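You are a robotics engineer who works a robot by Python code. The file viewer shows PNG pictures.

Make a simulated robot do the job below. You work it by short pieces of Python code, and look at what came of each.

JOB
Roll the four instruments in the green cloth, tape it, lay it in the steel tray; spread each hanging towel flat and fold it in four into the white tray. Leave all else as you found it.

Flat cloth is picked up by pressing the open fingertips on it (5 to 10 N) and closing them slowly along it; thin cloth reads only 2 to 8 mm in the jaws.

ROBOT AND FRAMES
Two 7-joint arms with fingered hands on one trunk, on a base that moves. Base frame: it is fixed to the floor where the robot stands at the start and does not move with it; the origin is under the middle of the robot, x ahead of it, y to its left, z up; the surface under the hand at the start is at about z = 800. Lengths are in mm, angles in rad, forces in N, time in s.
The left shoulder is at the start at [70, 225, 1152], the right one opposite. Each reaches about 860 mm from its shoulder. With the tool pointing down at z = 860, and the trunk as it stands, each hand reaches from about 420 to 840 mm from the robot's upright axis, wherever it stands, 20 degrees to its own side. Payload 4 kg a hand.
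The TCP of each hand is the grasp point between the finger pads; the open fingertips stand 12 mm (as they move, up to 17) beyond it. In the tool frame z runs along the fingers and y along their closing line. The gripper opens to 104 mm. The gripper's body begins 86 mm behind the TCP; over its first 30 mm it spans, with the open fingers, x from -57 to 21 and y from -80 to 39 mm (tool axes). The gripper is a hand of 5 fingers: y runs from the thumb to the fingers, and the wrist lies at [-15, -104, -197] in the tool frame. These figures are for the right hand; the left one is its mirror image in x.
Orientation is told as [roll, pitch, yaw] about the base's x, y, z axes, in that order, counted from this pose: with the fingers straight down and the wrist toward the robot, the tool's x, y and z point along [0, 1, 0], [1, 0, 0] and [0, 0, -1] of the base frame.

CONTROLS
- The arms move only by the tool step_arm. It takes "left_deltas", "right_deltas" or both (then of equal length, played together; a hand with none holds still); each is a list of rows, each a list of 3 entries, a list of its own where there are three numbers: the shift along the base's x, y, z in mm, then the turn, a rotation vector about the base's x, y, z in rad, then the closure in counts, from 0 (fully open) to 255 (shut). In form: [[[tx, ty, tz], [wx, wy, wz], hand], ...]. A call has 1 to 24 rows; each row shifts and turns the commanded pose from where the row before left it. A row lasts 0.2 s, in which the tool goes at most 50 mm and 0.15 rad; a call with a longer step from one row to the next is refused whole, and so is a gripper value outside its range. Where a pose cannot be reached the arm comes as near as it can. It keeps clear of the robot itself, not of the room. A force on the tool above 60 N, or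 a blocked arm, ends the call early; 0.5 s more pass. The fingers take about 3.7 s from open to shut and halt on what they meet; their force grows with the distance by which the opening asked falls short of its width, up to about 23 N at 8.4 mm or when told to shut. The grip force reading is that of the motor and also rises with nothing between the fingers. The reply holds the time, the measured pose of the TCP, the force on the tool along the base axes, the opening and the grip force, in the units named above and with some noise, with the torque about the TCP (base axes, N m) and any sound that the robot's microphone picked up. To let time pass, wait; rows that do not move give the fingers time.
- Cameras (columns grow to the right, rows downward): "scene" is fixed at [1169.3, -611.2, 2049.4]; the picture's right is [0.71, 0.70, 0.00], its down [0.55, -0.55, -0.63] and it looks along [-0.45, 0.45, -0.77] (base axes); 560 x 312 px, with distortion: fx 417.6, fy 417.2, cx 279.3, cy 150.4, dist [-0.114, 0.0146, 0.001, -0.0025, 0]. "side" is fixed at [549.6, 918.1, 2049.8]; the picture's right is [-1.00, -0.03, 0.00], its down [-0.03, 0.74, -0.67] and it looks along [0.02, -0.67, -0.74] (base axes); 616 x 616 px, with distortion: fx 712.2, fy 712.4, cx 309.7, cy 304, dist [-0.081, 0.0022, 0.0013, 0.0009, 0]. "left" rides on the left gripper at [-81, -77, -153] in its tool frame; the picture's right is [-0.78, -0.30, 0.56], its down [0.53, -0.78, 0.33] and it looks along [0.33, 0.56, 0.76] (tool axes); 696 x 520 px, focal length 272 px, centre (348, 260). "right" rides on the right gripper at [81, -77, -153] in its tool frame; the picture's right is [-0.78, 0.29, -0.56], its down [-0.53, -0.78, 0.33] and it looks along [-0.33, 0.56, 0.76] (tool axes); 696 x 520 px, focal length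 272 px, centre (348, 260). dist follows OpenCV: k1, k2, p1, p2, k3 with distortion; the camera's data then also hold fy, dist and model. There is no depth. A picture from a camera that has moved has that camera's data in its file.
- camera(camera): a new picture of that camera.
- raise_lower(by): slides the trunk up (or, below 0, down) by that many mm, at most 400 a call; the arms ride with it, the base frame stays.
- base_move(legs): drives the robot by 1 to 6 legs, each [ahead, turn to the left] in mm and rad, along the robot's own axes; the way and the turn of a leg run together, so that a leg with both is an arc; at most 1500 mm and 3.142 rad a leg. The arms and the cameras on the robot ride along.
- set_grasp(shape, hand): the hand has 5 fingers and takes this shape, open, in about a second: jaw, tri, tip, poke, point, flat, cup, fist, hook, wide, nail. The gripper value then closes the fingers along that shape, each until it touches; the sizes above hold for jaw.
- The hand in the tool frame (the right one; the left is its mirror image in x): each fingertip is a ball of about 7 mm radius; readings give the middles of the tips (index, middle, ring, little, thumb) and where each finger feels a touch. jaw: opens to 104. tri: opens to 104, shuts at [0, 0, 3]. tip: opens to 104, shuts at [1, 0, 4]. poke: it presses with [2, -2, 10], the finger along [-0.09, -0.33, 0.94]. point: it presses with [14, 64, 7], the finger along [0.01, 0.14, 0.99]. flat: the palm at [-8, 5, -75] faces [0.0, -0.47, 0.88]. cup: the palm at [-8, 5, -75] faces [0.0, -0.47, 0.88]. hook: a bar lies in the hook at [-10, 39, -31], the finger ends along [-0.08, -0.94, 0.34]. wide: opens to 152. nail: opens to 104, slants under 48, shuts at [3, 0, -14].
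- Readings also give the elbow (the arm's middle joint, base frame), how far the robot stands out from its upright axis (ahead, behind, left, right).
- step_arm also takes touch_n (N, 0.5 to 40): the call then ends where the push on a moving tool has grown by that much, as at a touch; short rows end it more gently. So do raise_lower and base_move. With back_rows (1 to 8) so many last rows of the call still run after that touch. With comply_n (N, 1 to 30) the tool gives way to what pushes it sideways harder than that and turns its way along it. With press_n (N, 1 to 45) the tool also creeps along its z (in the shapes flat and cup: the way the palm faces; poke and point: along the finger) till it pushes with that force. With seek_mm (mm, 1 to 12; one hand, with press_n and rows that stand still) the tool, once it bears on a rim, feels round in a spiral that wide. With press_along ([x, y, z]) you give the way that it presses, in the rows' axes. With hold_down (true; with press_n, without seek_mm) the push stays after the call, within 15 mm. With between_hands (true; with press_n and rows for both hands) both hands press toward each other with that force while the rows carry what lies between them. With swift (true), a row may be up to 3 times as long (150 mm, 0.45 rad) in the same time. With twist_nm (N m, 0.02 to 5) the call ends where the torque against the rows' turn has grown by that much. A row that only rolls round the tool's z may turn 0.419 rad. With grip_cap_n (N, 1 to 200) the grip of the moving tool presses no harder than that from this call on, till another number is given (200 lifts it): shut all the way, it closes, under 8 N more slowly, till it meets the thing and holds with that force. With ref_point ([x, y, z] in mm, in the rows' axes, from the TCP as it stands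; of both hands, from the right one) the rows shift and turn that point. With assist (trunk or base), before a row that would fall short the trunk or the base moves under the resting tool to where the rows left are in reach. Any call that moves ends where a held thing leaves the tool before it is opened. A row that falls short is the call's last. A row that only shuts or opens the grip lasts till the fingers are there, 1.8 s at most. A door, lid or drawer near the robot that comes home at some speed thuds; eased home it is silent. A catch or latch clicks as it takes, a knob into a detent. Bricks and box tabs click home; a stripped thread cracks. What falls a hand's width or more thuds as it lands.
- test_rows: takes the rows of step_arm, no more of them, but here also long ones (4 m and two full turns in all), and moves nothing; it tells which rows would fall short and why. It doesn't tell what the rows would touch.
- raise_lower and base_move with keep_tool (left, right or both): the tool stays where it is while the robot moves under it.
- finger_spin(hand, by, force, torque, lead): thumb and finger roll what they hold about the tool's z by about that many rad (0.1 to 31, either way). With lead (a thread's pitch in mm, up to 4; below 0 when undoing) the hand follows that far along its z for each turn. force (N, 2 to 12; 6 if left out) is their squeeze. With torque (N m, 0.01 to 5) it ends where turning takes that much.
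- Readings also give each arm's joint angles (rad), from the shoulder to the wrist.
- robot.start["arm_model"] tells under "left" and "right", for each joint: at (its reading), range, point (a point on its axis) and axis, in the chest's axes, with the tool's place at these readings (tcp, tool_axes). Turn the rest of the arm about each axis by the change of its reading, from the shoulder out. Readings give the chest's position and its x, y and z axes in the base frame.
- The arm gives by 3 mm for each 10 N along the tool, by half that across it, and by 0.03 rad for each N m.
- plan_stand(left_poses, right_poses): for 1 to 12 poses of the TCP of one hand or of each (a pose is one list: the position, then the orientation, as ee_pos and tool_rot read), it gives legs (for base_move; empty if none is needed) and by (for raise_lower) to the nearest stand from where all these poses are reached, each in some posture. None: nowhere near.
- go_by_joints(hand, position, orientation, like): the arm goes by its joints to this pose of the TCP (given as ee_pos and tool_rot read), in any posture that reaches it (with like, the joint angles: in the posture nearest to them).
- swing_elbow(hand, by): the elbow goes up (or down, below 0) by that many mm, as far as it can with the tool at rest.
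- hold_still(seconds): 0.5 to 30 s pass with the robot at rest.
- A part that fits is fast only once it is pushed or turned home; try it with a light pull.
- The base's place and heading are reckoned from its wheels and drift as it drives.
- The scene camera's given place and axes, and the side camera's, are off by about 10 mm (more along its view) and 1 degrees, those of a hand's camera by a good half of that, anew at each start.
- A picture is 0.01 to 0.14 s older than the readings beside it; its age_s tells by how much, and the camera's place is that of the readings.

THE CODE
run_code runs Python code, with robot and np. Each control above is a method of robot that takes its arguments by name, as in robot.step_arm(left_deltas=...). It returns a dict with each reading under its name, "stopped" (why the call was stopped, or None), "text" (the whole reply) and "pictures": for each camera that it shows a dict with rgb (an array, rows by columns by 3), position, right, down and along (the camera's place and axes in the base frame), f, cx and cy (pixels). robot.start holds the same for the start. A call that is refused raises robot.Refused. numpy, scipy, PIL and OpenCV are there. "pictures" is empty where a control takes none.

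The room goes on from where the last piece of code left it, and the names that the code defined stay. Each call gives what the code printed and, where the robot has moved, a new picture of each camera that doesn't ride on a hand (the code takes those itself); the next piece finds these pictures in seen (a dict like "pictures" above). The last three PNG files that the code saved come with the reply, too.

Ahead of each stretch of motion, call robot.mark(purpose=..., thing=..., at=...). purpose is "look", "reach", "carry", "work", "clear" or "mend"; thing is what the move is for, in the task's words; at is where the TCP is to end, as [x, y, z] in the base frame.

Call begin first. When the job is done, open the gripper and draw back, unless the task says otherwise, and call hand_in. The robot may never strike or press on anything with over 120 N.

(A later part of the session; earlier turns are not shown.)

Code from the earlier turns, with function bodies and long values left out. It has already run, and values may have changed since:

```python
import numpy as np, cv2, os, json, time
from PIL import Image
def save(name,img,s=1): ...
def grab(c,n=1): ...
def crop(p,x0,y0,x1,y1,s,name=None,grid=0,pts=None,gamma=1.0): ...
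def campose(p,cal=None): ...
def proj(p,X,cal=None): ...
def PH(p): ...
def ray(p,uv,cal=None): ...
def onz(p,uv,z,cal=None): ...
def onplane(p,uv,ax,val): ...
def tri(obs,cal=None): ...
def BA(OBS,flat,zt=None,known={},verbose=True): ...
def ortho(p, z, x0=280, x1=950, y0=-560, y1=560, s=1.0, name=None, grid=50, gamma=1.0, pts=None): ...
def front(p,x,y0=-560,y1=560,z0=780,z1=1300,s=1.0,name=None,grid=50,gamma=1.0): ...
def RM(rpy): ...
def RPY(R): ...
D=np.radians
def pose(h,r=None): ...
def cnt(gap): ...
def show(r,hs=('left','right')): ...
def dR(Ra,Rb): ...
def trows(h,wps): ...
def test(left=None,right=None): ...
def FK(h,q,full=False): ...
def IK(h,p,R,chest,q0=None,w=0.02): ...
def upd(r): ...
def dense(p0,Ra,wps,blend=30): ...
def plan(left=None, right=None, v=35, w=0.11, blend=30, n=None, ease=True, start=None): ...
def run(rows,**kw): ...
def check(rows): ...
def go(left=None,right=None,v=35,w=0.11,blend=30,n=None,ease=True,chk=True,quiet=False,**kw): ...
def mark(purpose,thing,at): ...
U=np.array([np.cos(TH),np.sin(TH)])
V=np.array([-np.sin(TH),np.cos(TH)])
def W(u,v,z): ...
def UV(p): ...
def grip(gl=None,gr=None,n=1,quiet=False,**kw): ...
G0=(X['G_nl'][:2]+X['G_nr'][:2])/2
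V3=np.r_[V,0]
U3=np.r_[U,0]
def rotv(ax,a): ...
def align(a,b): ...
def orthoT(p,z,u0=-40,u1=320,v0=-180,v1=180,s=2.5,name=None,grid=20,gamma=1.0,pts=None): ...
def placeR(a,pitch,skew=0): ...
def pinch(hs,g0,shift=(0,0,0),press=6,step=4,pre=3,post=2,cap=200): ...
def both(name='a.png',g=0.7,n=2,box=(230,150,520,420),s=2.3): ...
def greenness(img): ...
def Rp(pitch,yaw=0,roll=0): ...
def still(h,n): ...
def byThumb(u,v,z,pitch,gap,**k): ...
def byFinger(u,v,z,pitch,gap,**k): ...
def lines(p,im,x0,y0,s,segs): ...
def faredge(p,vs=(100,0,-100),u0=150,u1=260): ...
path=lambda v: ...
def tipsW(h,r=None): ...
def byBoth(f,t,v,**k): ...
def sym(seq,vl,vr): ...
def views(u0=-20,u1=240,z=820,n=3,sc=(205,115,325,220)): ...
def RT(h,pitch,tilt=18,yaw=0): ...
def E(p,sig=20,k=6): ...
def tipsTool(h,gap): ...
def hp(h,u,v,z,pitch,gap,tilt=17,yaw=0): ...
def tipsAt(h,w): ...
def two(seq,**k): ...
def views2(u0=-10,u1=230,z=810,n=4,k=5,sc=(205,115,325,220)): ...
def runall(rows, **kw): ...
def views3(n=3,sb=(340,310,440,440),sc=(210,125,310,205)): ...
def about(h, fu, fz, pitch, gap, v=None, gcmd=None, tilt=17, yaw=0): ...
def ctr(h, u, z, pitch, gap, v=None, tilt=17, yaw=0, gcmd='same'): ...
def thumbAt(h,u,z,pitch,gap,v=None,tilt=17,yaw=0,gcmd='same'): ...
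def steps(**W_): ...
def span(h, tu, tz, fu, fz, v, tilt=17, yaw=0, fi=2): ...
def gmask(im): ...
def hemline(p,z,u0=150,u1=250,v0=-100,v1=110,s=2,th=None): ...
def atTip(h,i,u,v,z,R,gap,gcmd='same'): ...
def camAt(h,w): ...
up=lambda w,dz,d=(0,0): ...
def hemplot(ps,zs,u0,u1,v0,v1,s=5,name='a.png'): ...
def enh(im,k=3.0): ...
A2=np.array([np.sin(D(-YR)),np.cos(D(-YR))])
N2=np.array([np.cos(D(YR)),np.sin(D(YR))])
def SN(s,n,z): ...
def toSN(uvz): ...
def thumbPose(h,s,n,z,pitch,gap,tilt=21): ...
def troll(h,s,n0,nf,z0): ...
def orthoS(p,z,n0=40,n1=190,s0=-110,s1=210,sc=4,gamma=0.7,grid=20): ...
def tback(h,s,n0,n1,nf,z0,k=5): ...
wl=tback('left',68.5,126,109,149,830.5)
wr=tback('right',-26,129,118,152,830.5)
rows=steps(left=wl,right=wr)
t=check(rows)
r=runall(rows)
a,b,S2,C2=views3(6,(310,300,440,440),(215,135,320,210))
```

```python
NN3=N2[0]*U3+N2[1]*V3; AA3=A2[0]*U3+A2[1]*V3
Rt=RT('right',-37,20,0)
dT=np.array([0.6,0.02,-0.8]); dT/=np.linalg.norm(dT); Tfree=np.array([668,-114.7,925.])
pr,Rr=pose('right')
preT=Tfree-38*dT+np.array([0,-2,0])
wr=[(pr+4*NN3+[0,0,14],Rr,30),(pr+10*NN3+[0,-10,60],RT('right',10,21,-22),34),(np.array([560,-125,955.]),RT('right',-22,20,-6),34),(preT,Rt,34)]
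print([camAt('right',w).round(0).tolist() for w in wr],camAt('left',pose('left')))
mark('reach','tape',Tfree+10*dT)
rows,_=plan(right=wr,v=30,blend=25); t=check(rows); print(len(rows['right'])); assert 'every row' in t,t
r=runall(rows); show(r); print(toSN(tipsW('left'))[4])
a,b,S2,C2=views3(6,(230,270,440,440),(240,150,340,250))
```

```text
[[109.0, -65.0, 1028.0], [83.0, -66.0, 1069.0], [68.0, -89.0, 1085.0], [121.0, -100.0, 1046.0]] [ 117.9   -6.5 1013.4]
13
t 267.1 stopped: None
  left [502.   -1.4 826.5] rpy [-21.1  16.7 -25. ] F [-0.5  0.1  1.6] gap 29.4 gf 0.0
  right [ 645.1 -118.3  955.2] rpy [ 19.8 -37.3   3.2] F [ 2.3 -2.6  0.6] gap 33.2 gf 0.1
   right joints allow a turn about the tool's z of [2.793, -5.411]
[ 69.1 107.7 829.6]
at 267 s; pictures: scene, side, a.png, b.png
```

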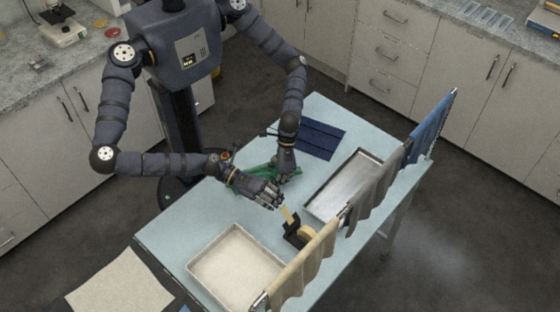

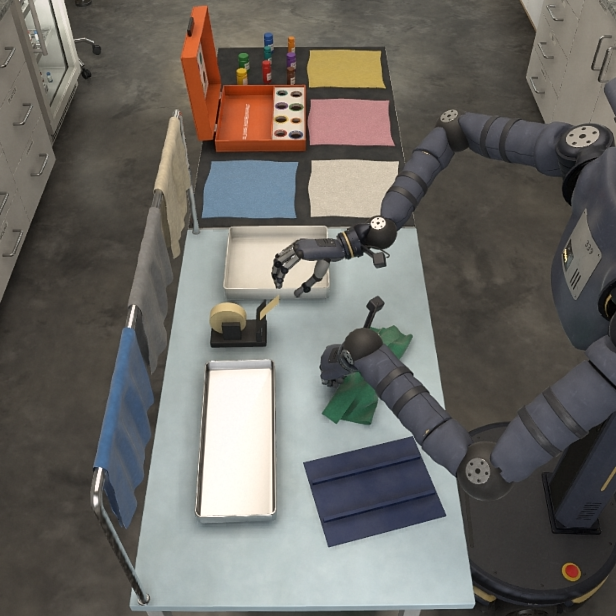

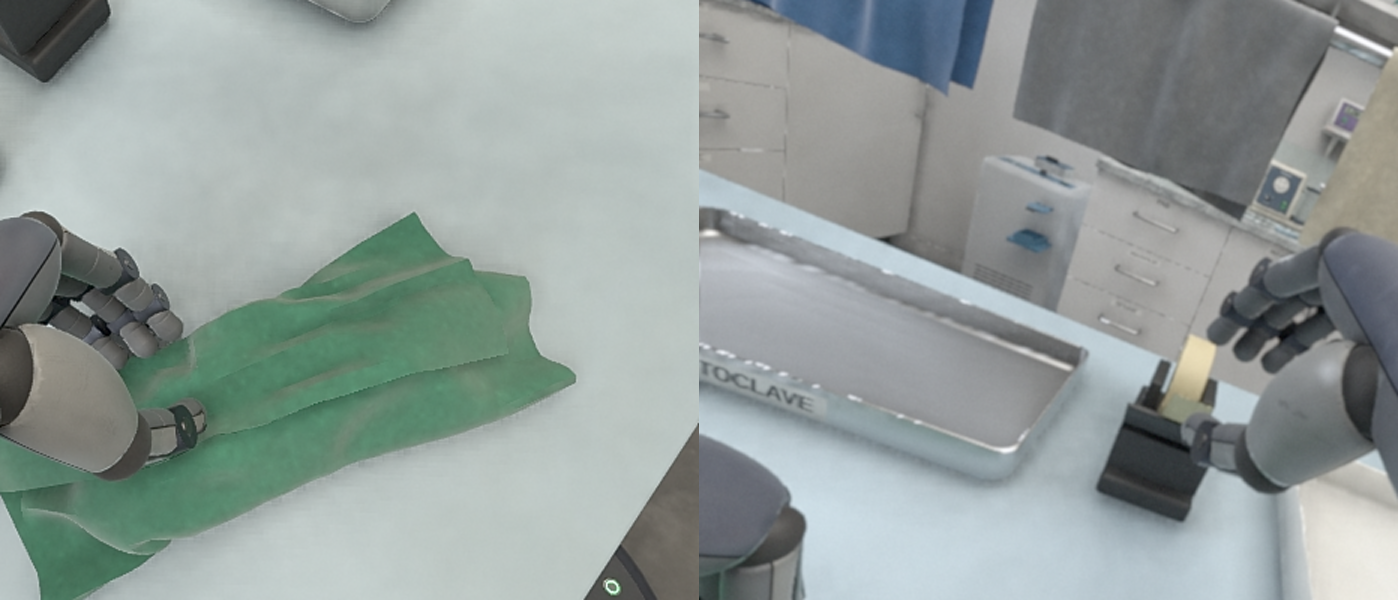

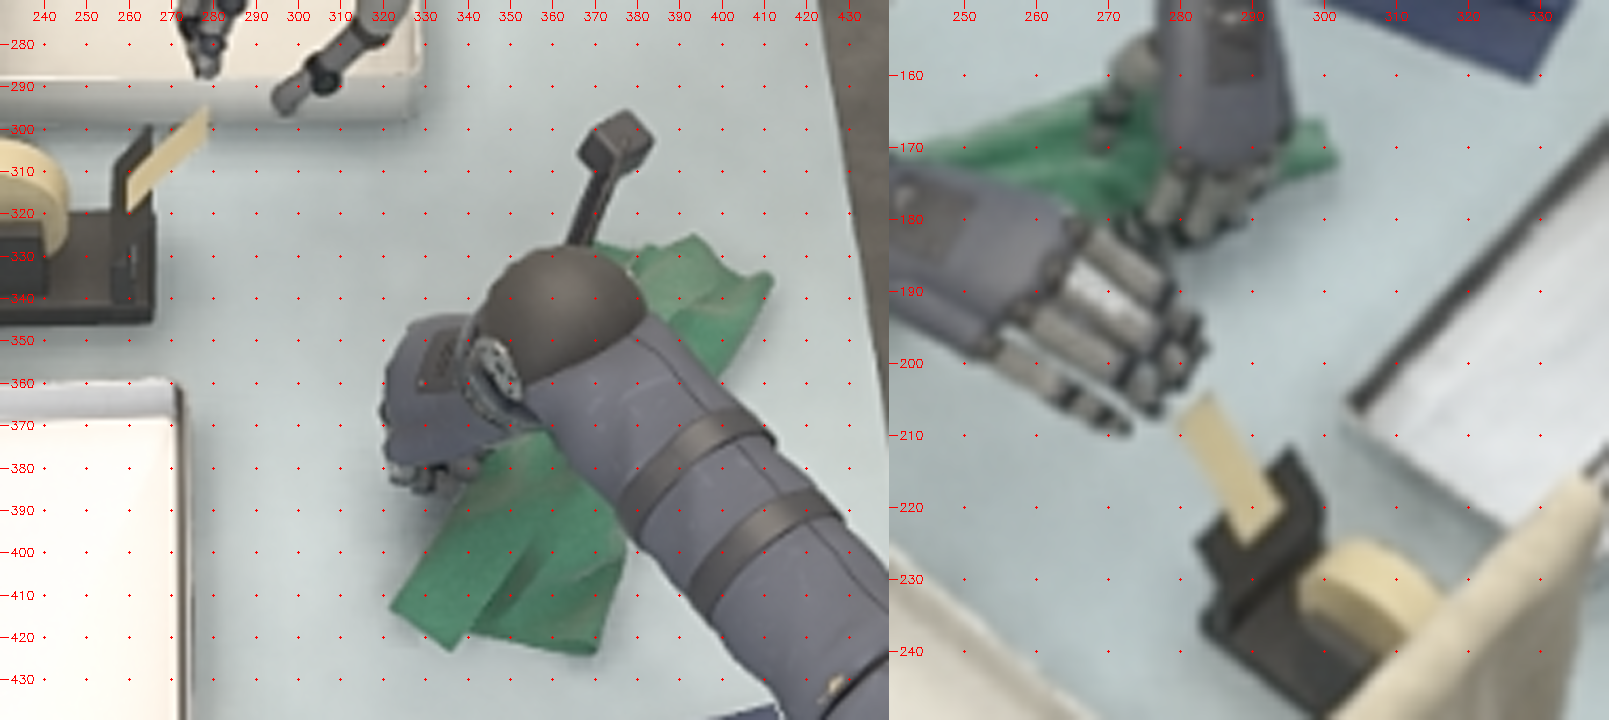

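```python
T=np.array([(666.5,-103.1,925.6),(669.6,-126.2,924.6),(711,-102.8,864.8),(712.8,-124.7,869)])
b=grab('right',8)
i1=crop(b,280,290,380,390,7,None,10,proj(b,T),0.7); i2=crop(S2,245,280,300,335,700/55,None,10,proj(S2,T),0.8)
Image.fromarray(np.hstack([i1,i2[:700]])).save('a.png'); print(proj(b,T),proj(S2,T),proj(C2,T))
```

```text
[[316.  324.2]
 [342.  334.4]
 [305.6 347.7]
 [326.6 352.1]] [[278.7 302. ]
 [278.1 294.3]
 [259.4 320. ]
 [259.4 311.2]] [[283.6 203.2]
 [279.1 208.3]
 [293.3 221.3]
 [289.  225.2]]
at 267 s; pictures: a.png
```

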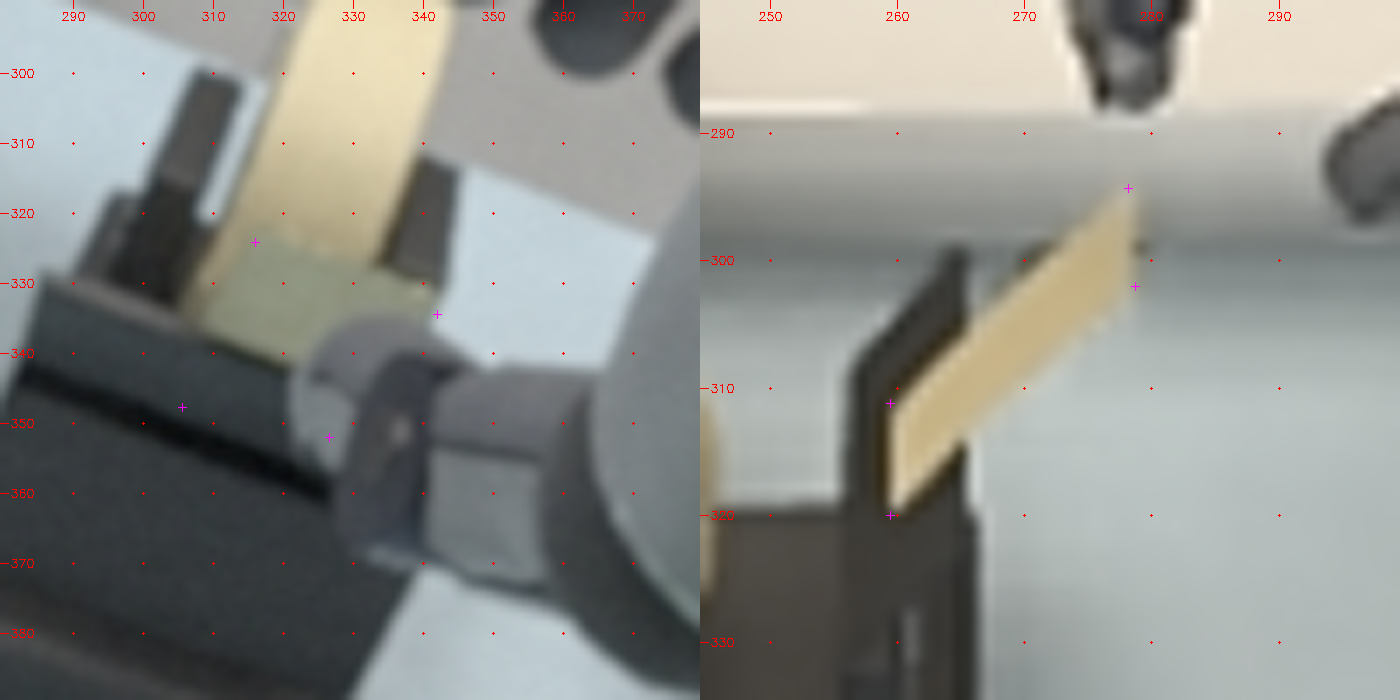

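```python
nT=np.array([0.8,0.03,0.6]); Tf=Tfree+1.5*nT
Pg=Tf+10.5*dT+np.array([0,1.0,0])
mark('reach','tape',Pg)
rows,_=plan(right=[(Pg,Rt,24)],n=6); t=check(rows); assert 'every row' in t,t
r=runall(rows,grip_cap_n=16)
r=grip(gr=0,n=2,grip_cap_n=16); print(r['right_fingertips'])
a,b,S2,C2=views3(3,(230,270,330,350),(260,180,320,250))
```

```text
t 270.2 stopped: None
  right [ 675.7 -113.5  917.4] rpy [ 20.  -36.7   3.1] F [2.8 0.8 2.2] gap 0.0 gf 16.7
   left_mean force [-0.56, 0.14, 1.66]
   right_mean force [2.26, 1.19, 2.35]
   right joints allow a turn about the tool's z of [3.491, -0.524]
[[6.7, 5.2, 4.7], [-11.6, 2.4, 3.8], [-28.0, 0.1, 0.9], [-42.4, 2.2, -12.9], [-0.1, -6.1, 3.5]]
at 271 s; pictures: scene, side, a.png, b.png
```

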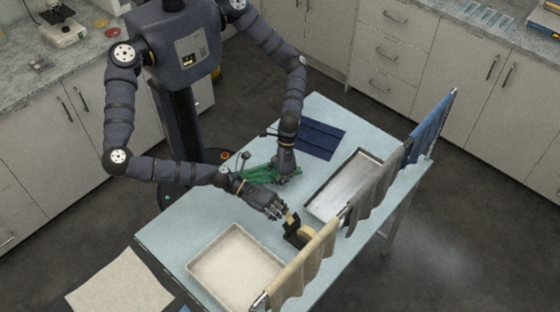

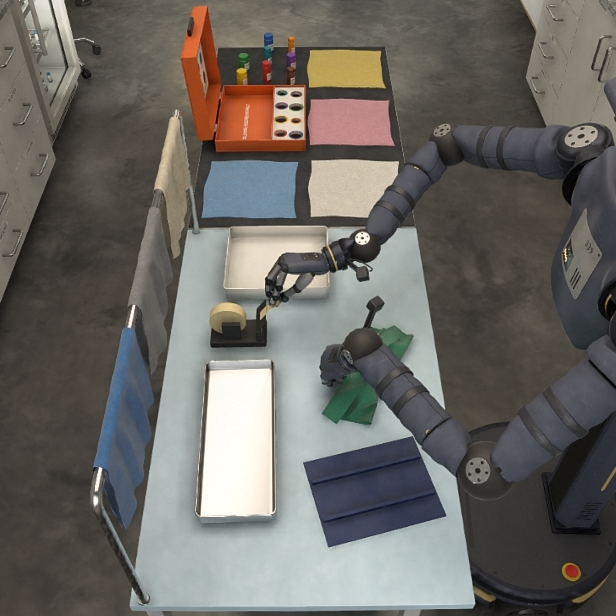

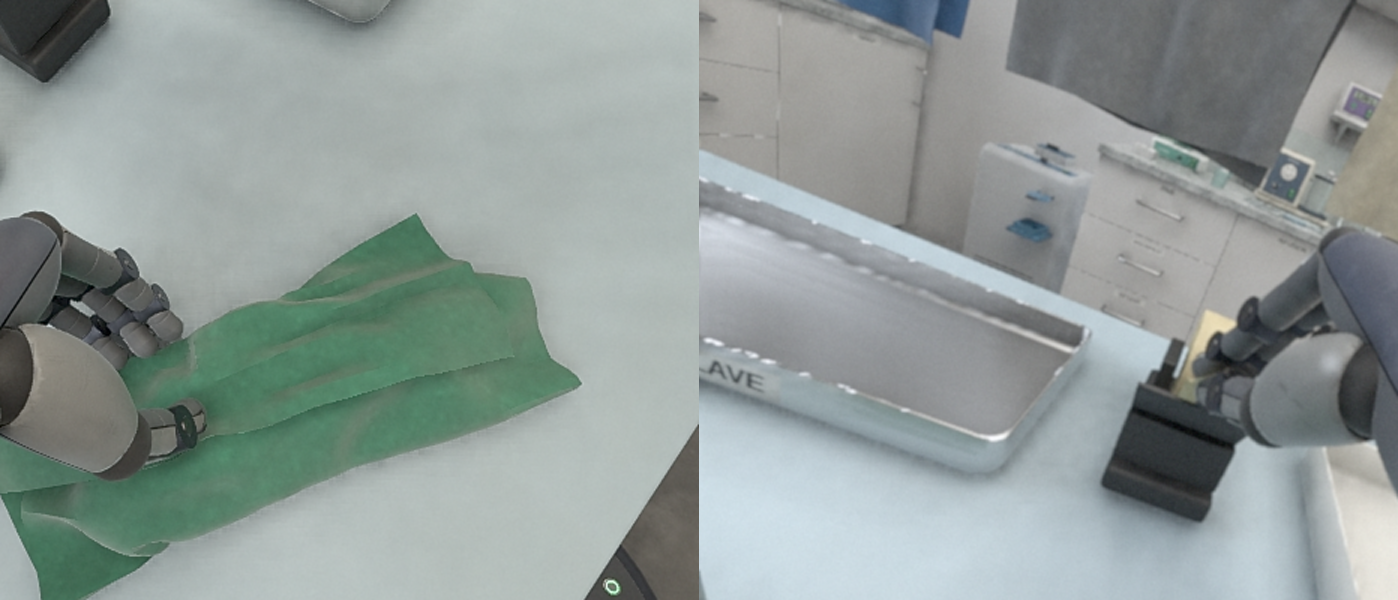

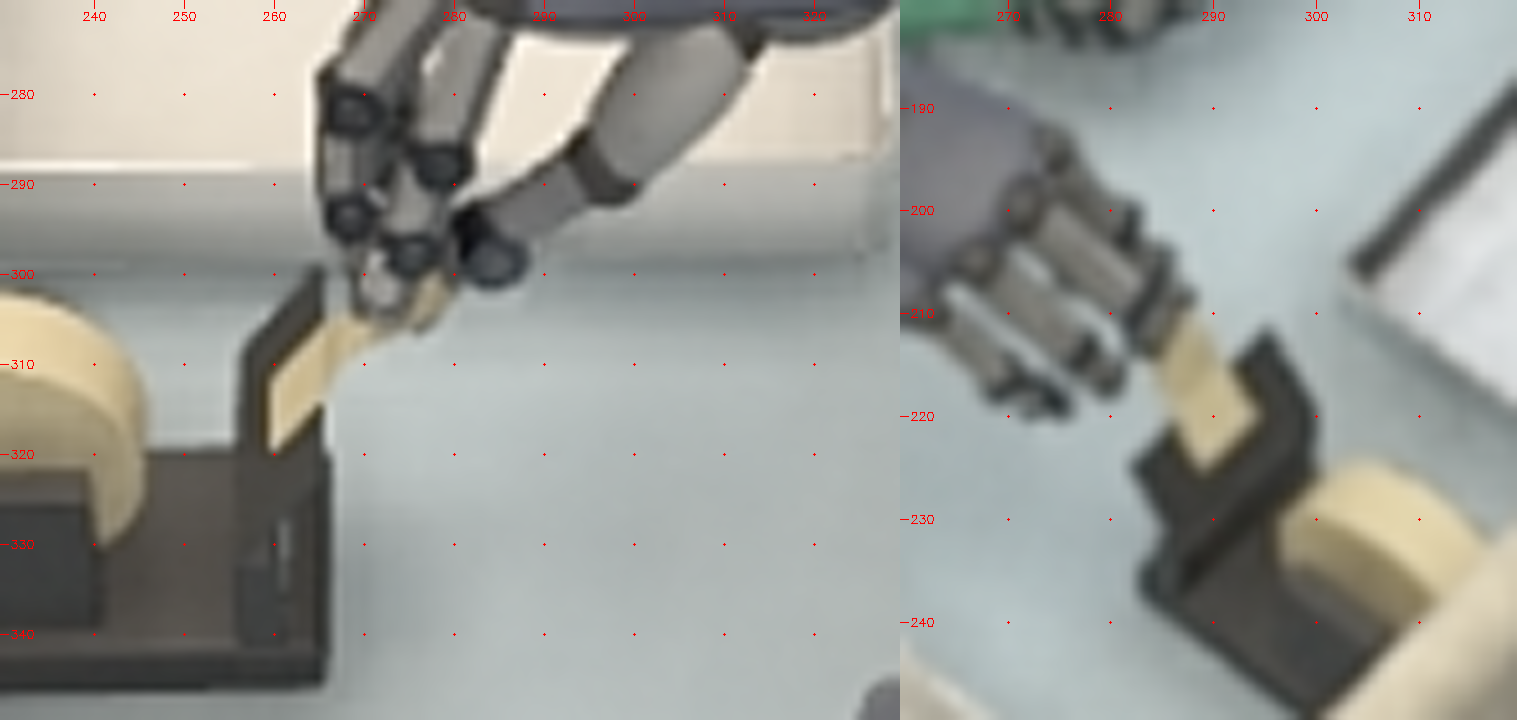

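```python
p,R=pose('right')
mark('work','tape',p+[-14,0,48])
rows,_=plan(right=[(p+[-2,0,16],Rt),(p+[-14,0,48],Rt)],n=9,blend=8)
r=runall(rows); show(r,['right'])
a,b,S2,C2=views3(4,(230,255,330,350),(250,170,320,250))
```

```text
t 272.6 stopped: None
  right [ 661.7 -113.   965.4] rpy [ 19.7 -37.    3.2] F [2.9 1.5 0.8] gap 0.0 gf 15.8
   right joints allow a turn about the tool's z of [2.793, -5.411]
at 273 s; pictures: scene, side, a.png, b.png
```

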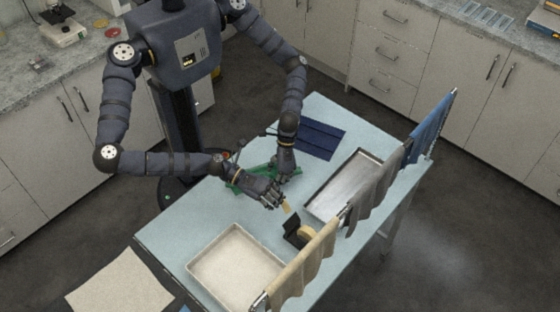

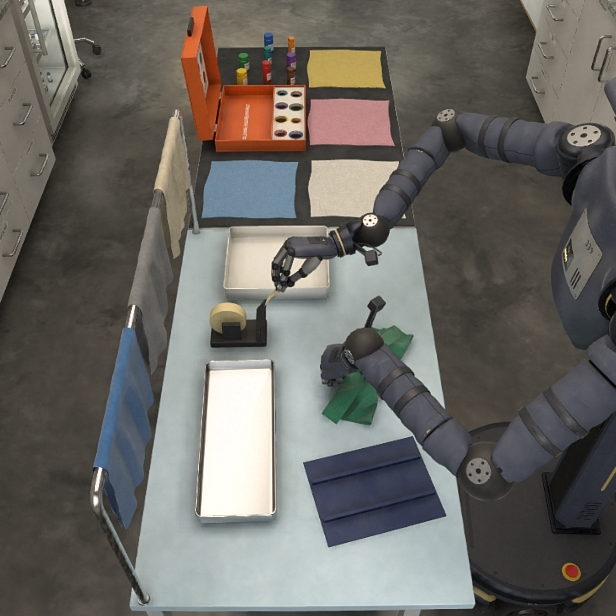

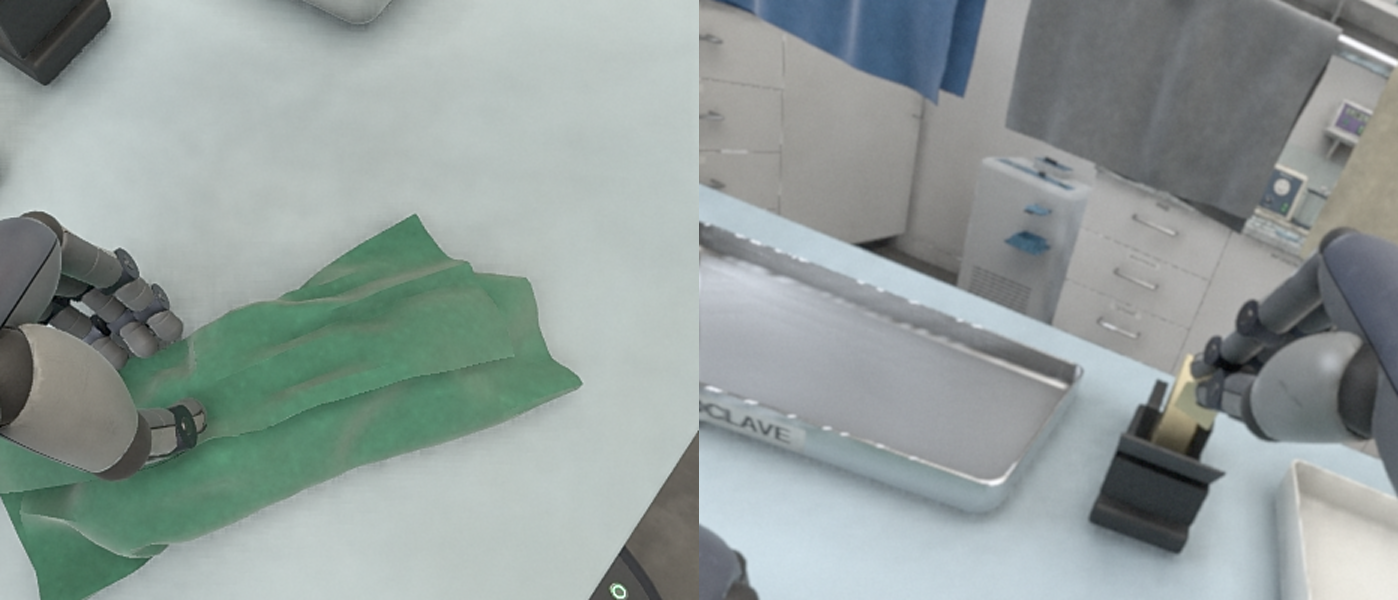

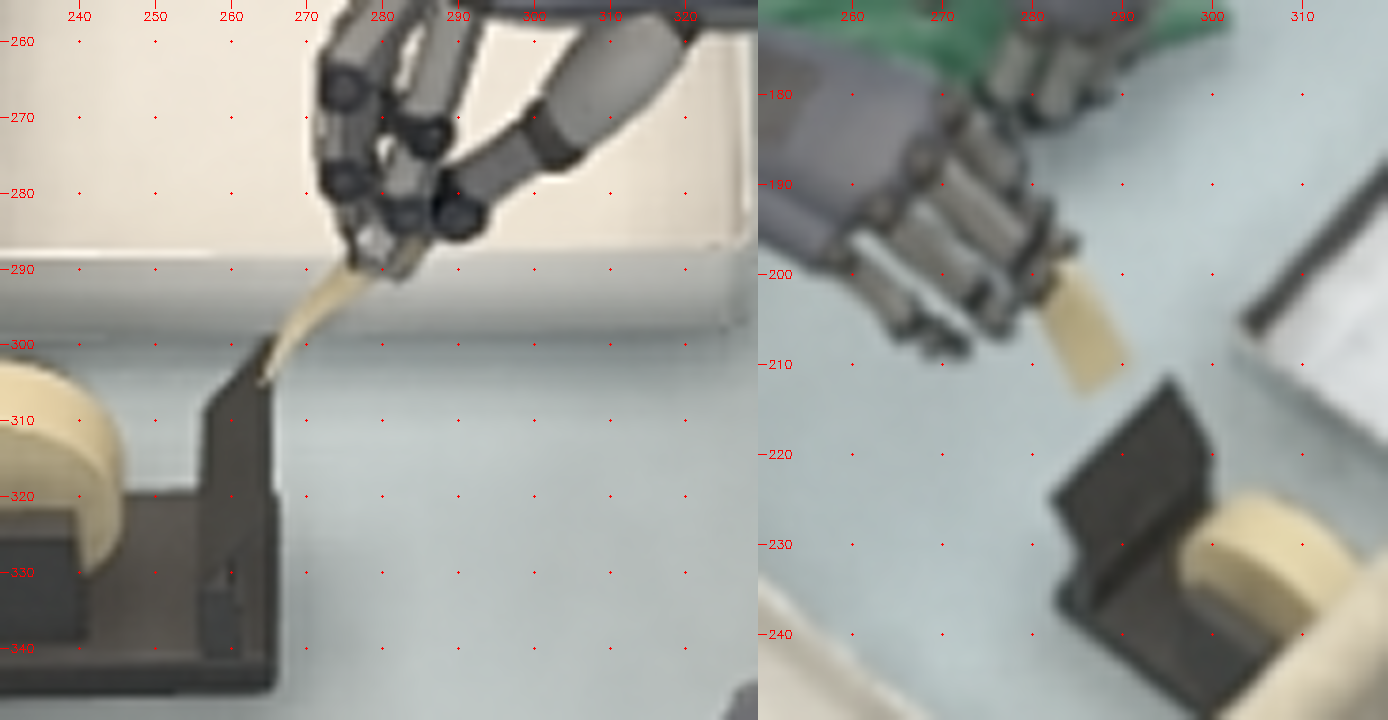

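```python
S2=grab('side',8); C2=grab('scene',12); b=grab('right',8)
p,R=pose('right')
for uv1,uv2 in (((264.6,305.3),(290.6,209.6)),((266.5,300.5),(285.6,213.4))):
    q=tri([(S2,uv1),(C2,uv2)]); q=q[0] if isinstance(q,tuple) else q; print(q,R.T@(q-p))
for pit,yaw,til in ((-45,-28,20),(-45,-15,20),(-35,-28,20),(-35,-20,20),(-25,-28,20)):
    Rl_=RT('right',pit,til,yaw)
    rows,_=plan(right=[(SN(0,110,930),RT('right',pit,til,yaw*0.7)),(SN(0,82,846),Rl_)],v=40); t=check(rows)
    q=SN(0,82,846)
    print(pit,yaw,t[:230].replace('\n',' | '),'wrist',(q+Rl_@np.array([-15,-104,-197.])).round(0),'cam',camAt('right',(q,Rl_)).round(0))
crop(b,290,270,400,380,7,'a.png',10,None,0.7)
```

```text
[ 696.4 -100.3  917. ] [-10.1  -0.9  60.1]
[ 693.8 -119.   911.9] [-28.2  -6.8  55.5]
-45 -28 every row is in reach | right fingertips at the last pose, as now bent (base frame): [[433.0, -37.0, 847.0], [429.0, -56.0, 842.0], [423.0, -70.0, 839.0], [411.0, -86.0, 846.0], [426.0, -42.0, 839.0]] wrist [211. -33. 900.] cam [-72.  65. 913.]
-45 -15 every row is in reach | right fingertips at the last pose, as now bent (base frame): [[431.0, -36.0, 847.0], [432.0, -55.0, 842.0], [429.0, -70.0, 839.0], [421.0, -89.0, 845.0], [426.0, -42.0, 839.0]] wrist [214. -82. 900.] cam [-91.  30. 913.]
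-35 -28 every row is in reach | right fingertips at the last pose, as now bent (base frame): [[433.0, -37.0, 846.0], [429.0, -56.0, 841.0], [422.0, -69.0, 838.0], [411.0, -86.0, 845.0], [425.0, -42.0, 839.0]] wrist [222. -39. 934.] cam [-59.  58. 942.]
-35 -20 every row is in reach | right fingertips at the last pose, as now bent (base frame): [[432.0, -36.0, 846.0], [430.0, -55.0, 841.0], [425.0, -70.0, 838.0], [417.0, -88.0, 845.0], [425.0, -42.0, 839.0]] wrist [224. -67. 934.] cam [-71.  39. 942.]
-25 -28 every row is in reach | right fingertips at the last pose, as now bent (base frame): [[433.0, -37.0, 846.0], [428.0, -55.0, 840.0], [421.0, -68.0, 837.0], [411.0, -86.0, 844.0], [424.0, -41.0, 840.0]] wrist [239. -46. 965.] cam [-42.  49. 969.]
at 273 s; pictures: scene, side, a.png
```

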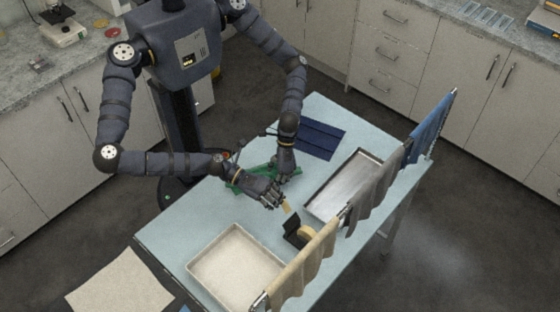

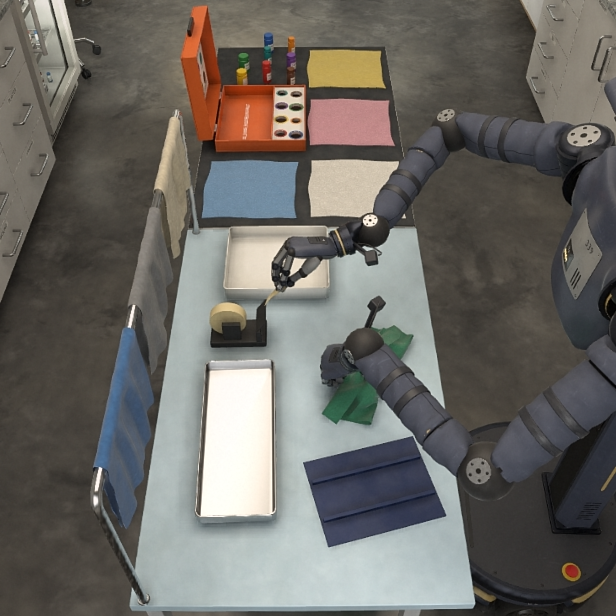

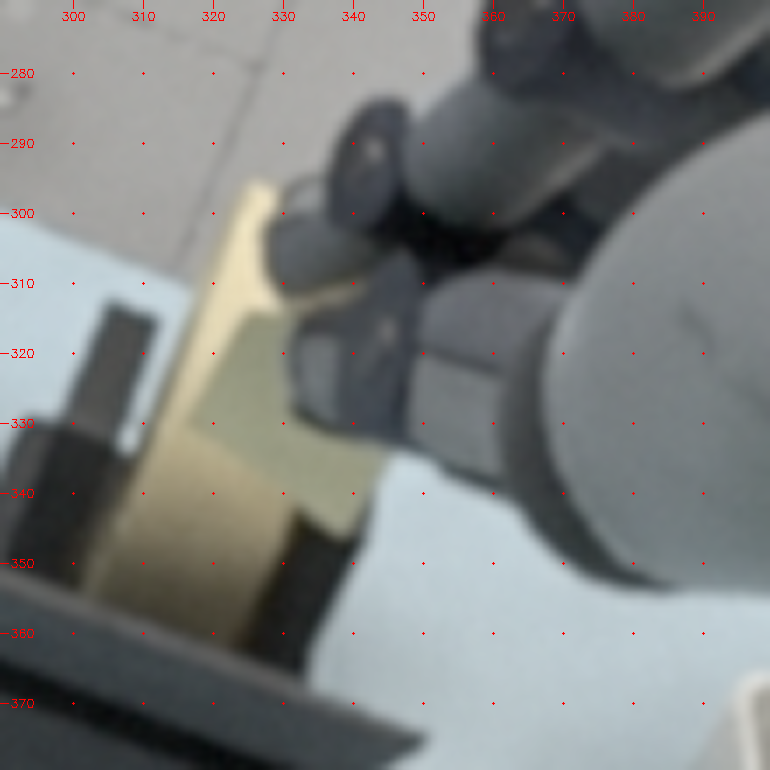

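```python
endT=np.array([-19.2,-3.9,57.8])
def tapePose(s,n,z,pitch,yaw=-27,tw=-9):
    R=RT('right',pitch,20,yaw); ax=R@endT/np.linalg.norm(endT); R=rotv(ax,D(tw))@R
    return (SN(s,n,z)-R@endT,R)
for tw in (-9,9):
    w=tapePose(5,139,845,-46,tw=tw); print(tw,toSN(UV(w[0])),[toSN(UV(w[0]+w[1]@np.array(c))).round(1).tolist() for c in ((-10.1,-0.9,60.1),(-28.2,-6.8,55.5))])
```

```text
-9 [[  2.6  98.  890.1]] [[[14.7, 139.1, 846.8]], [[-4.6, 138.9, 843.3]]]
9 [[  2.6  98.  890.1]] [[[13.8, 141.3, 848.8]], [[-3.7, 136.7, 841.3]]]
at 273 s; pictures: none, as the robot has not moved
```

```python
w=tapePose(5,139,846,-47,tw=-14); print(toSN(UV(w[0])),camAt('right',w),camAt('left',pose('left')))
wr=[(np.array([575,-118,975.]),RT('right',-42,20,-8)),(w[0]+[10,-15,35],RT('right',-46,20,-20)),w]
print([camAt('right',x).round(0).tolist() for x in wr])
mark('carry','tape',SN(3,84,848))
rows,_=plan(right=wr,v=28,blend=25); t=check(rows); print(len(rows['right'])); assert 'every row' in t,t
r=runall(rows); show(r)
a,b,S2,C2=views3(5,(320,290,450,420),(215,135,320,210))
```

```text
[[  2.5  97.2 890.4]] [-73.2  40.1 947.6] [ 116.3   -7.3 1013. ]
[[49.0, -73.0, 1051.0], [-62.0, 24.0, 989.0], [-73.0, 40.0, 948.0]]
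11
t 275.2 stopped: None
  left [501.9  -1.8 826.6] rpy [-20.8  16.2 -24.9] F [ 0.  -1.1  1. ] gap 29.4 gf 0.1
  right [442.  -48.2 890.4] rpy [  6.3 -45.9  -3.4] F [ 1.4 -3.7  2.3] gap 0.0 gf 16.4
   right joints allow a turn about the tool's z of [1.745, -3.84]
at 275 s; pictures: scene, side, a.png, b.png
```

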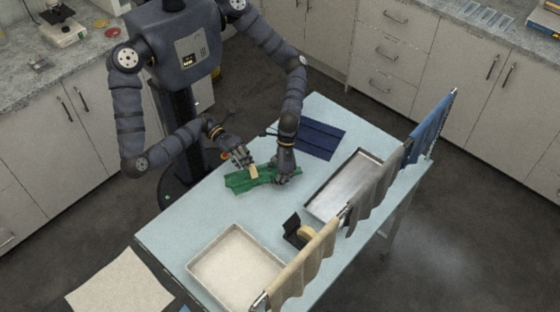

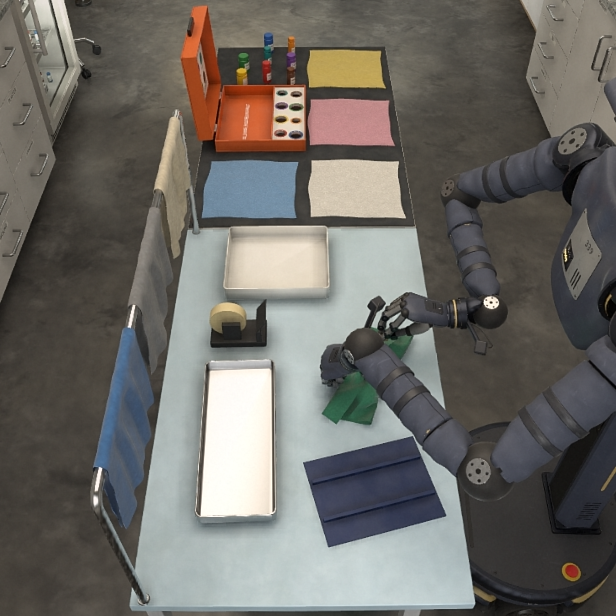

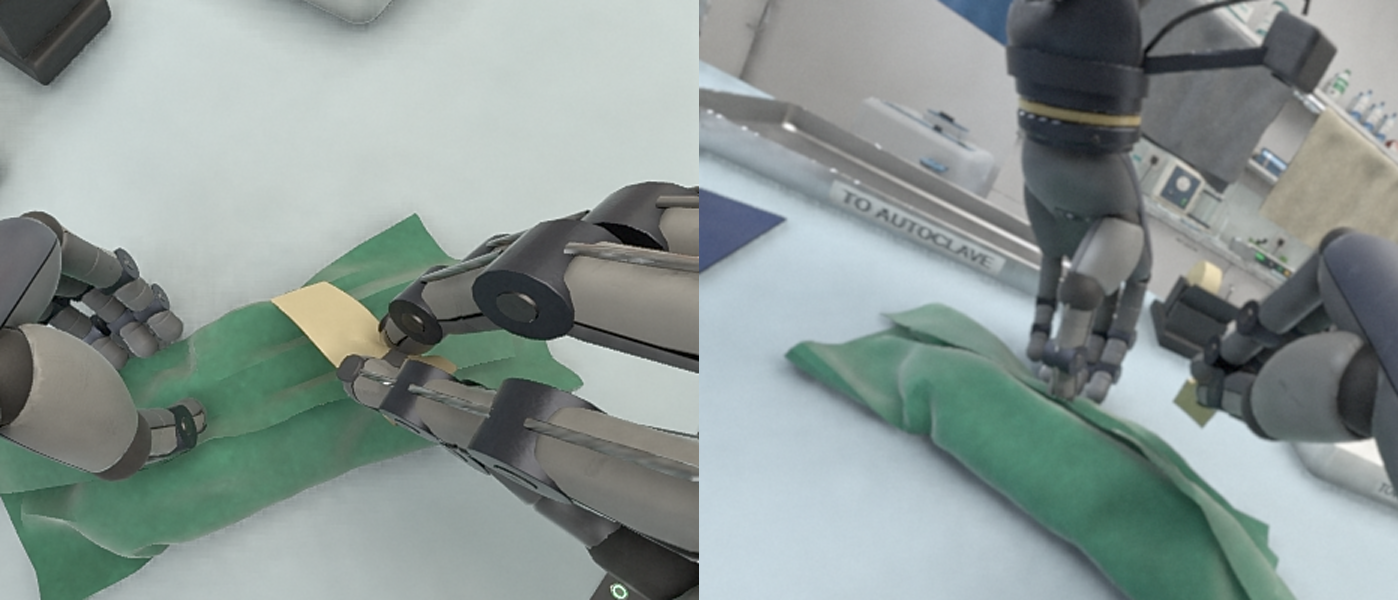

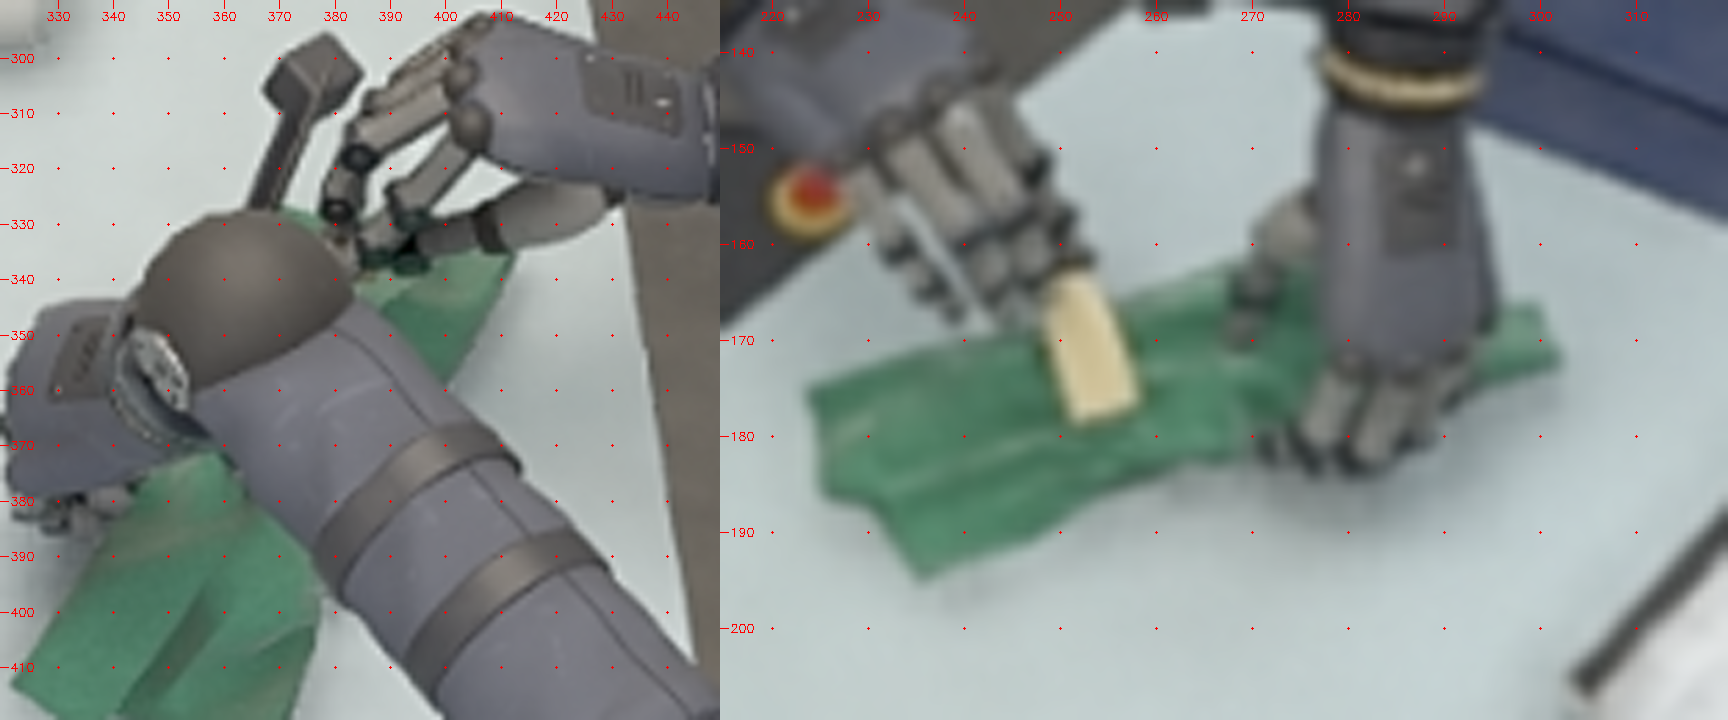

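```python
a=grab('left',8); b=grab('right',8)
Image.fromarray(np.hstack([crop(a,380,220,540,380,4.6,None,20,None,0.7),crop(b,230,270,390,430,4.6,None,20,None,0.7)])).save('a.png')
def T3(*obs):
    q=tri(list(obs)); return q[0] if isinstance(q,tuple) else q
print(toSN(UV(T3((a,(410.5,261)),(b,(315.5,327))))),toSN(UV(T3((a,(446.5,247.5)),(b,(334.5,345))))))
print(toSN(UV(campose(a)[0])),toSN(UV(campose(b)[0])))
Image.fromarray(np.vstack([orthoS(p,828,40,175) for p in (a,b)])).save('b.png')
```

```text
[[ 17.3 137.5 853.6]] [[ -5.9 137.3 850.8]]
[[  45.6  103.4 1015.2]] [[ -1.6 -88.6 954.7]]
at 275 s; pictures: a.png, b.png
```

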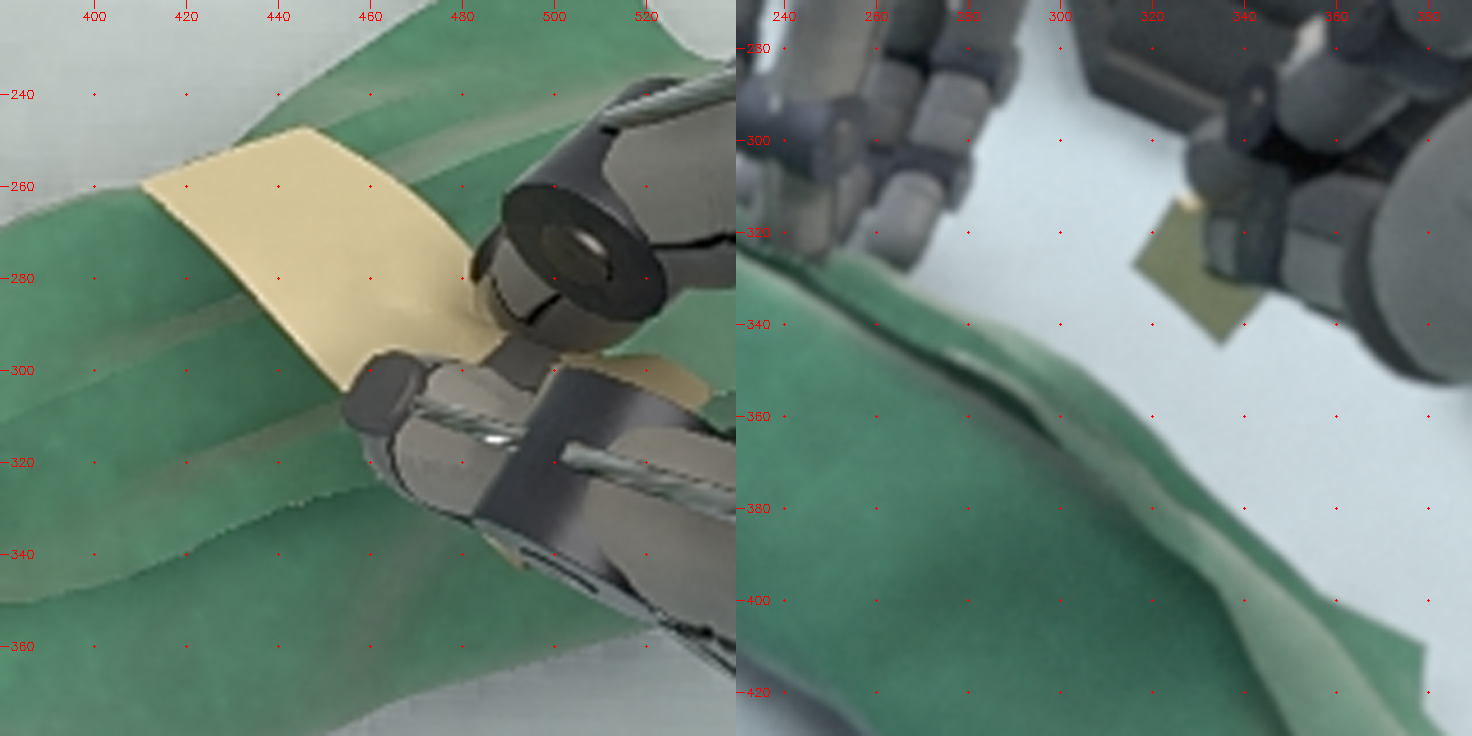

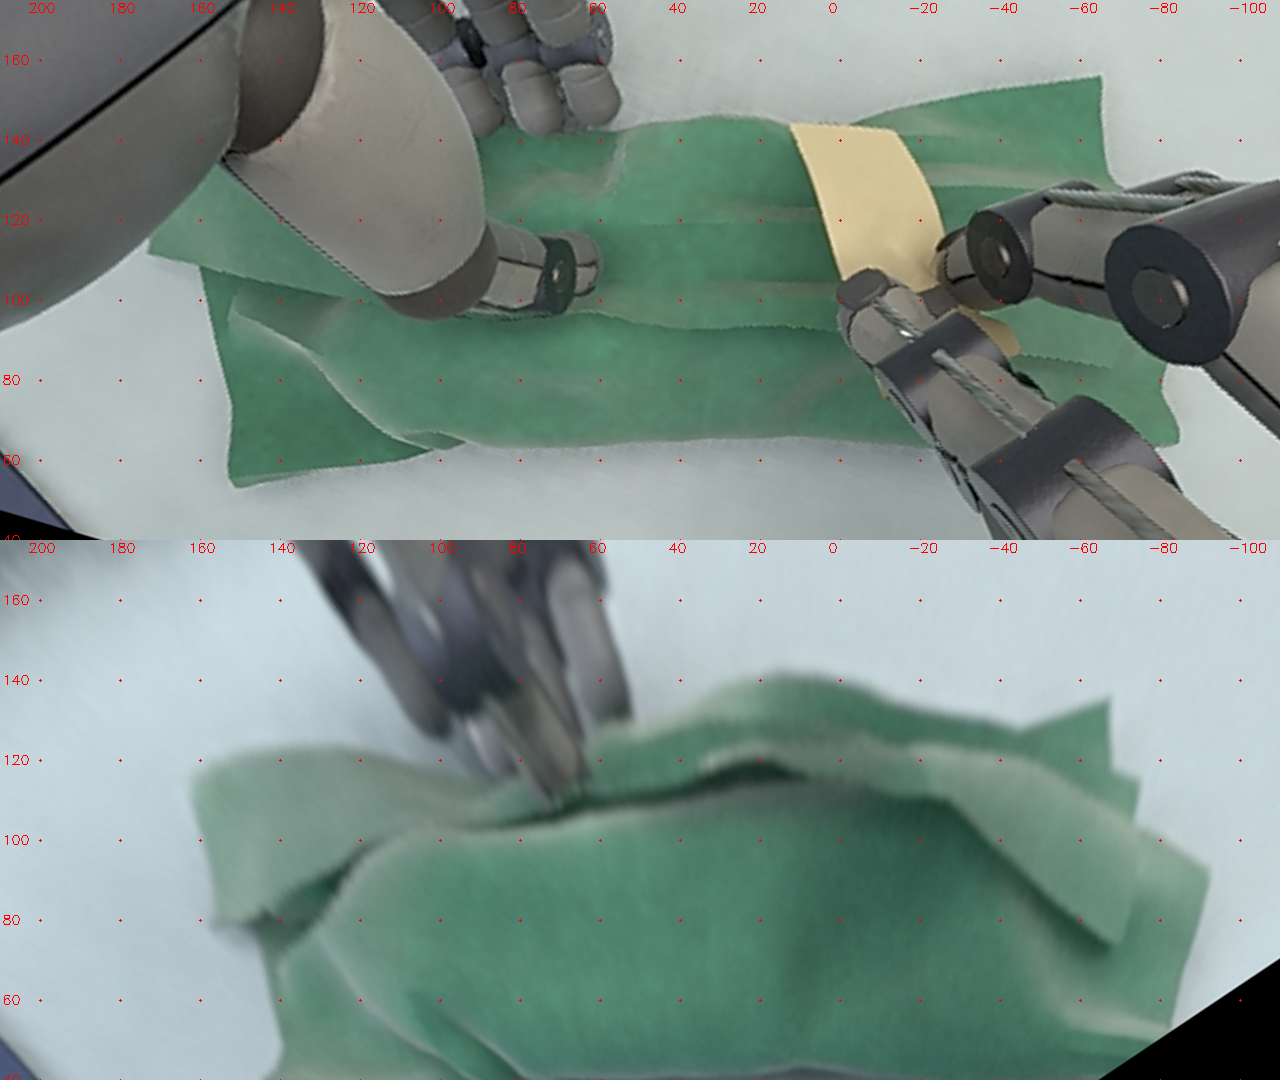

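```python
p,R=pose('right')
ends=SN(5.5,137.4,852)
def rotP(R,deg): return rotv(AA3,D(deg))@R
w1=(SN(3,97.5,872),R); w2=(SN(3,88,861),rotP(R,-3)); w3=(SN(3,80,853),rotP(R,-6))
print([toSN(UV(w3[0]+w3[1]@np.array(c))).round(0).tolist() for c in ((0,-7,3),(0,-30,-14),(0,-80,-80),(-15,-104,-197))])
mark('work','tape',w3[0])
rows,_=plan(right=[w1,w2,w3],n=9,blend=8); t=check(rows); assert 'every row' in t,t
r=runall(rows); show(r,['right'])
a,b,S2,C2=views3(5,(320,290,450,420),(215,135,320,210))
Image.fromarray(np.hstack([crop(a,340,220,520,400,4.1,None,0,None,0.7),crop(b,220,220,400,400,4.1,None,0,None,0.7)])).save('c.png')
```

```text
[[[2.0, 78.0, 846.0]], [[-10.0, 53.0, 838.0]], [[-47.0, -21.0, 840.0]], [[-109.0, -109.0, 894.0]]]
t 277.3 stopped: None
  right [426.9 -40.  852.9] rpy [  3.5 -51.2  -1.4] F [ 3.9 -3.5  2.7] gap 0.0 gf 16.2
   right joints allow a turn about the tool's z of [2.269, -3.665]
at 277 s; pictures: scene, side, a.png, b.png, c.png
```

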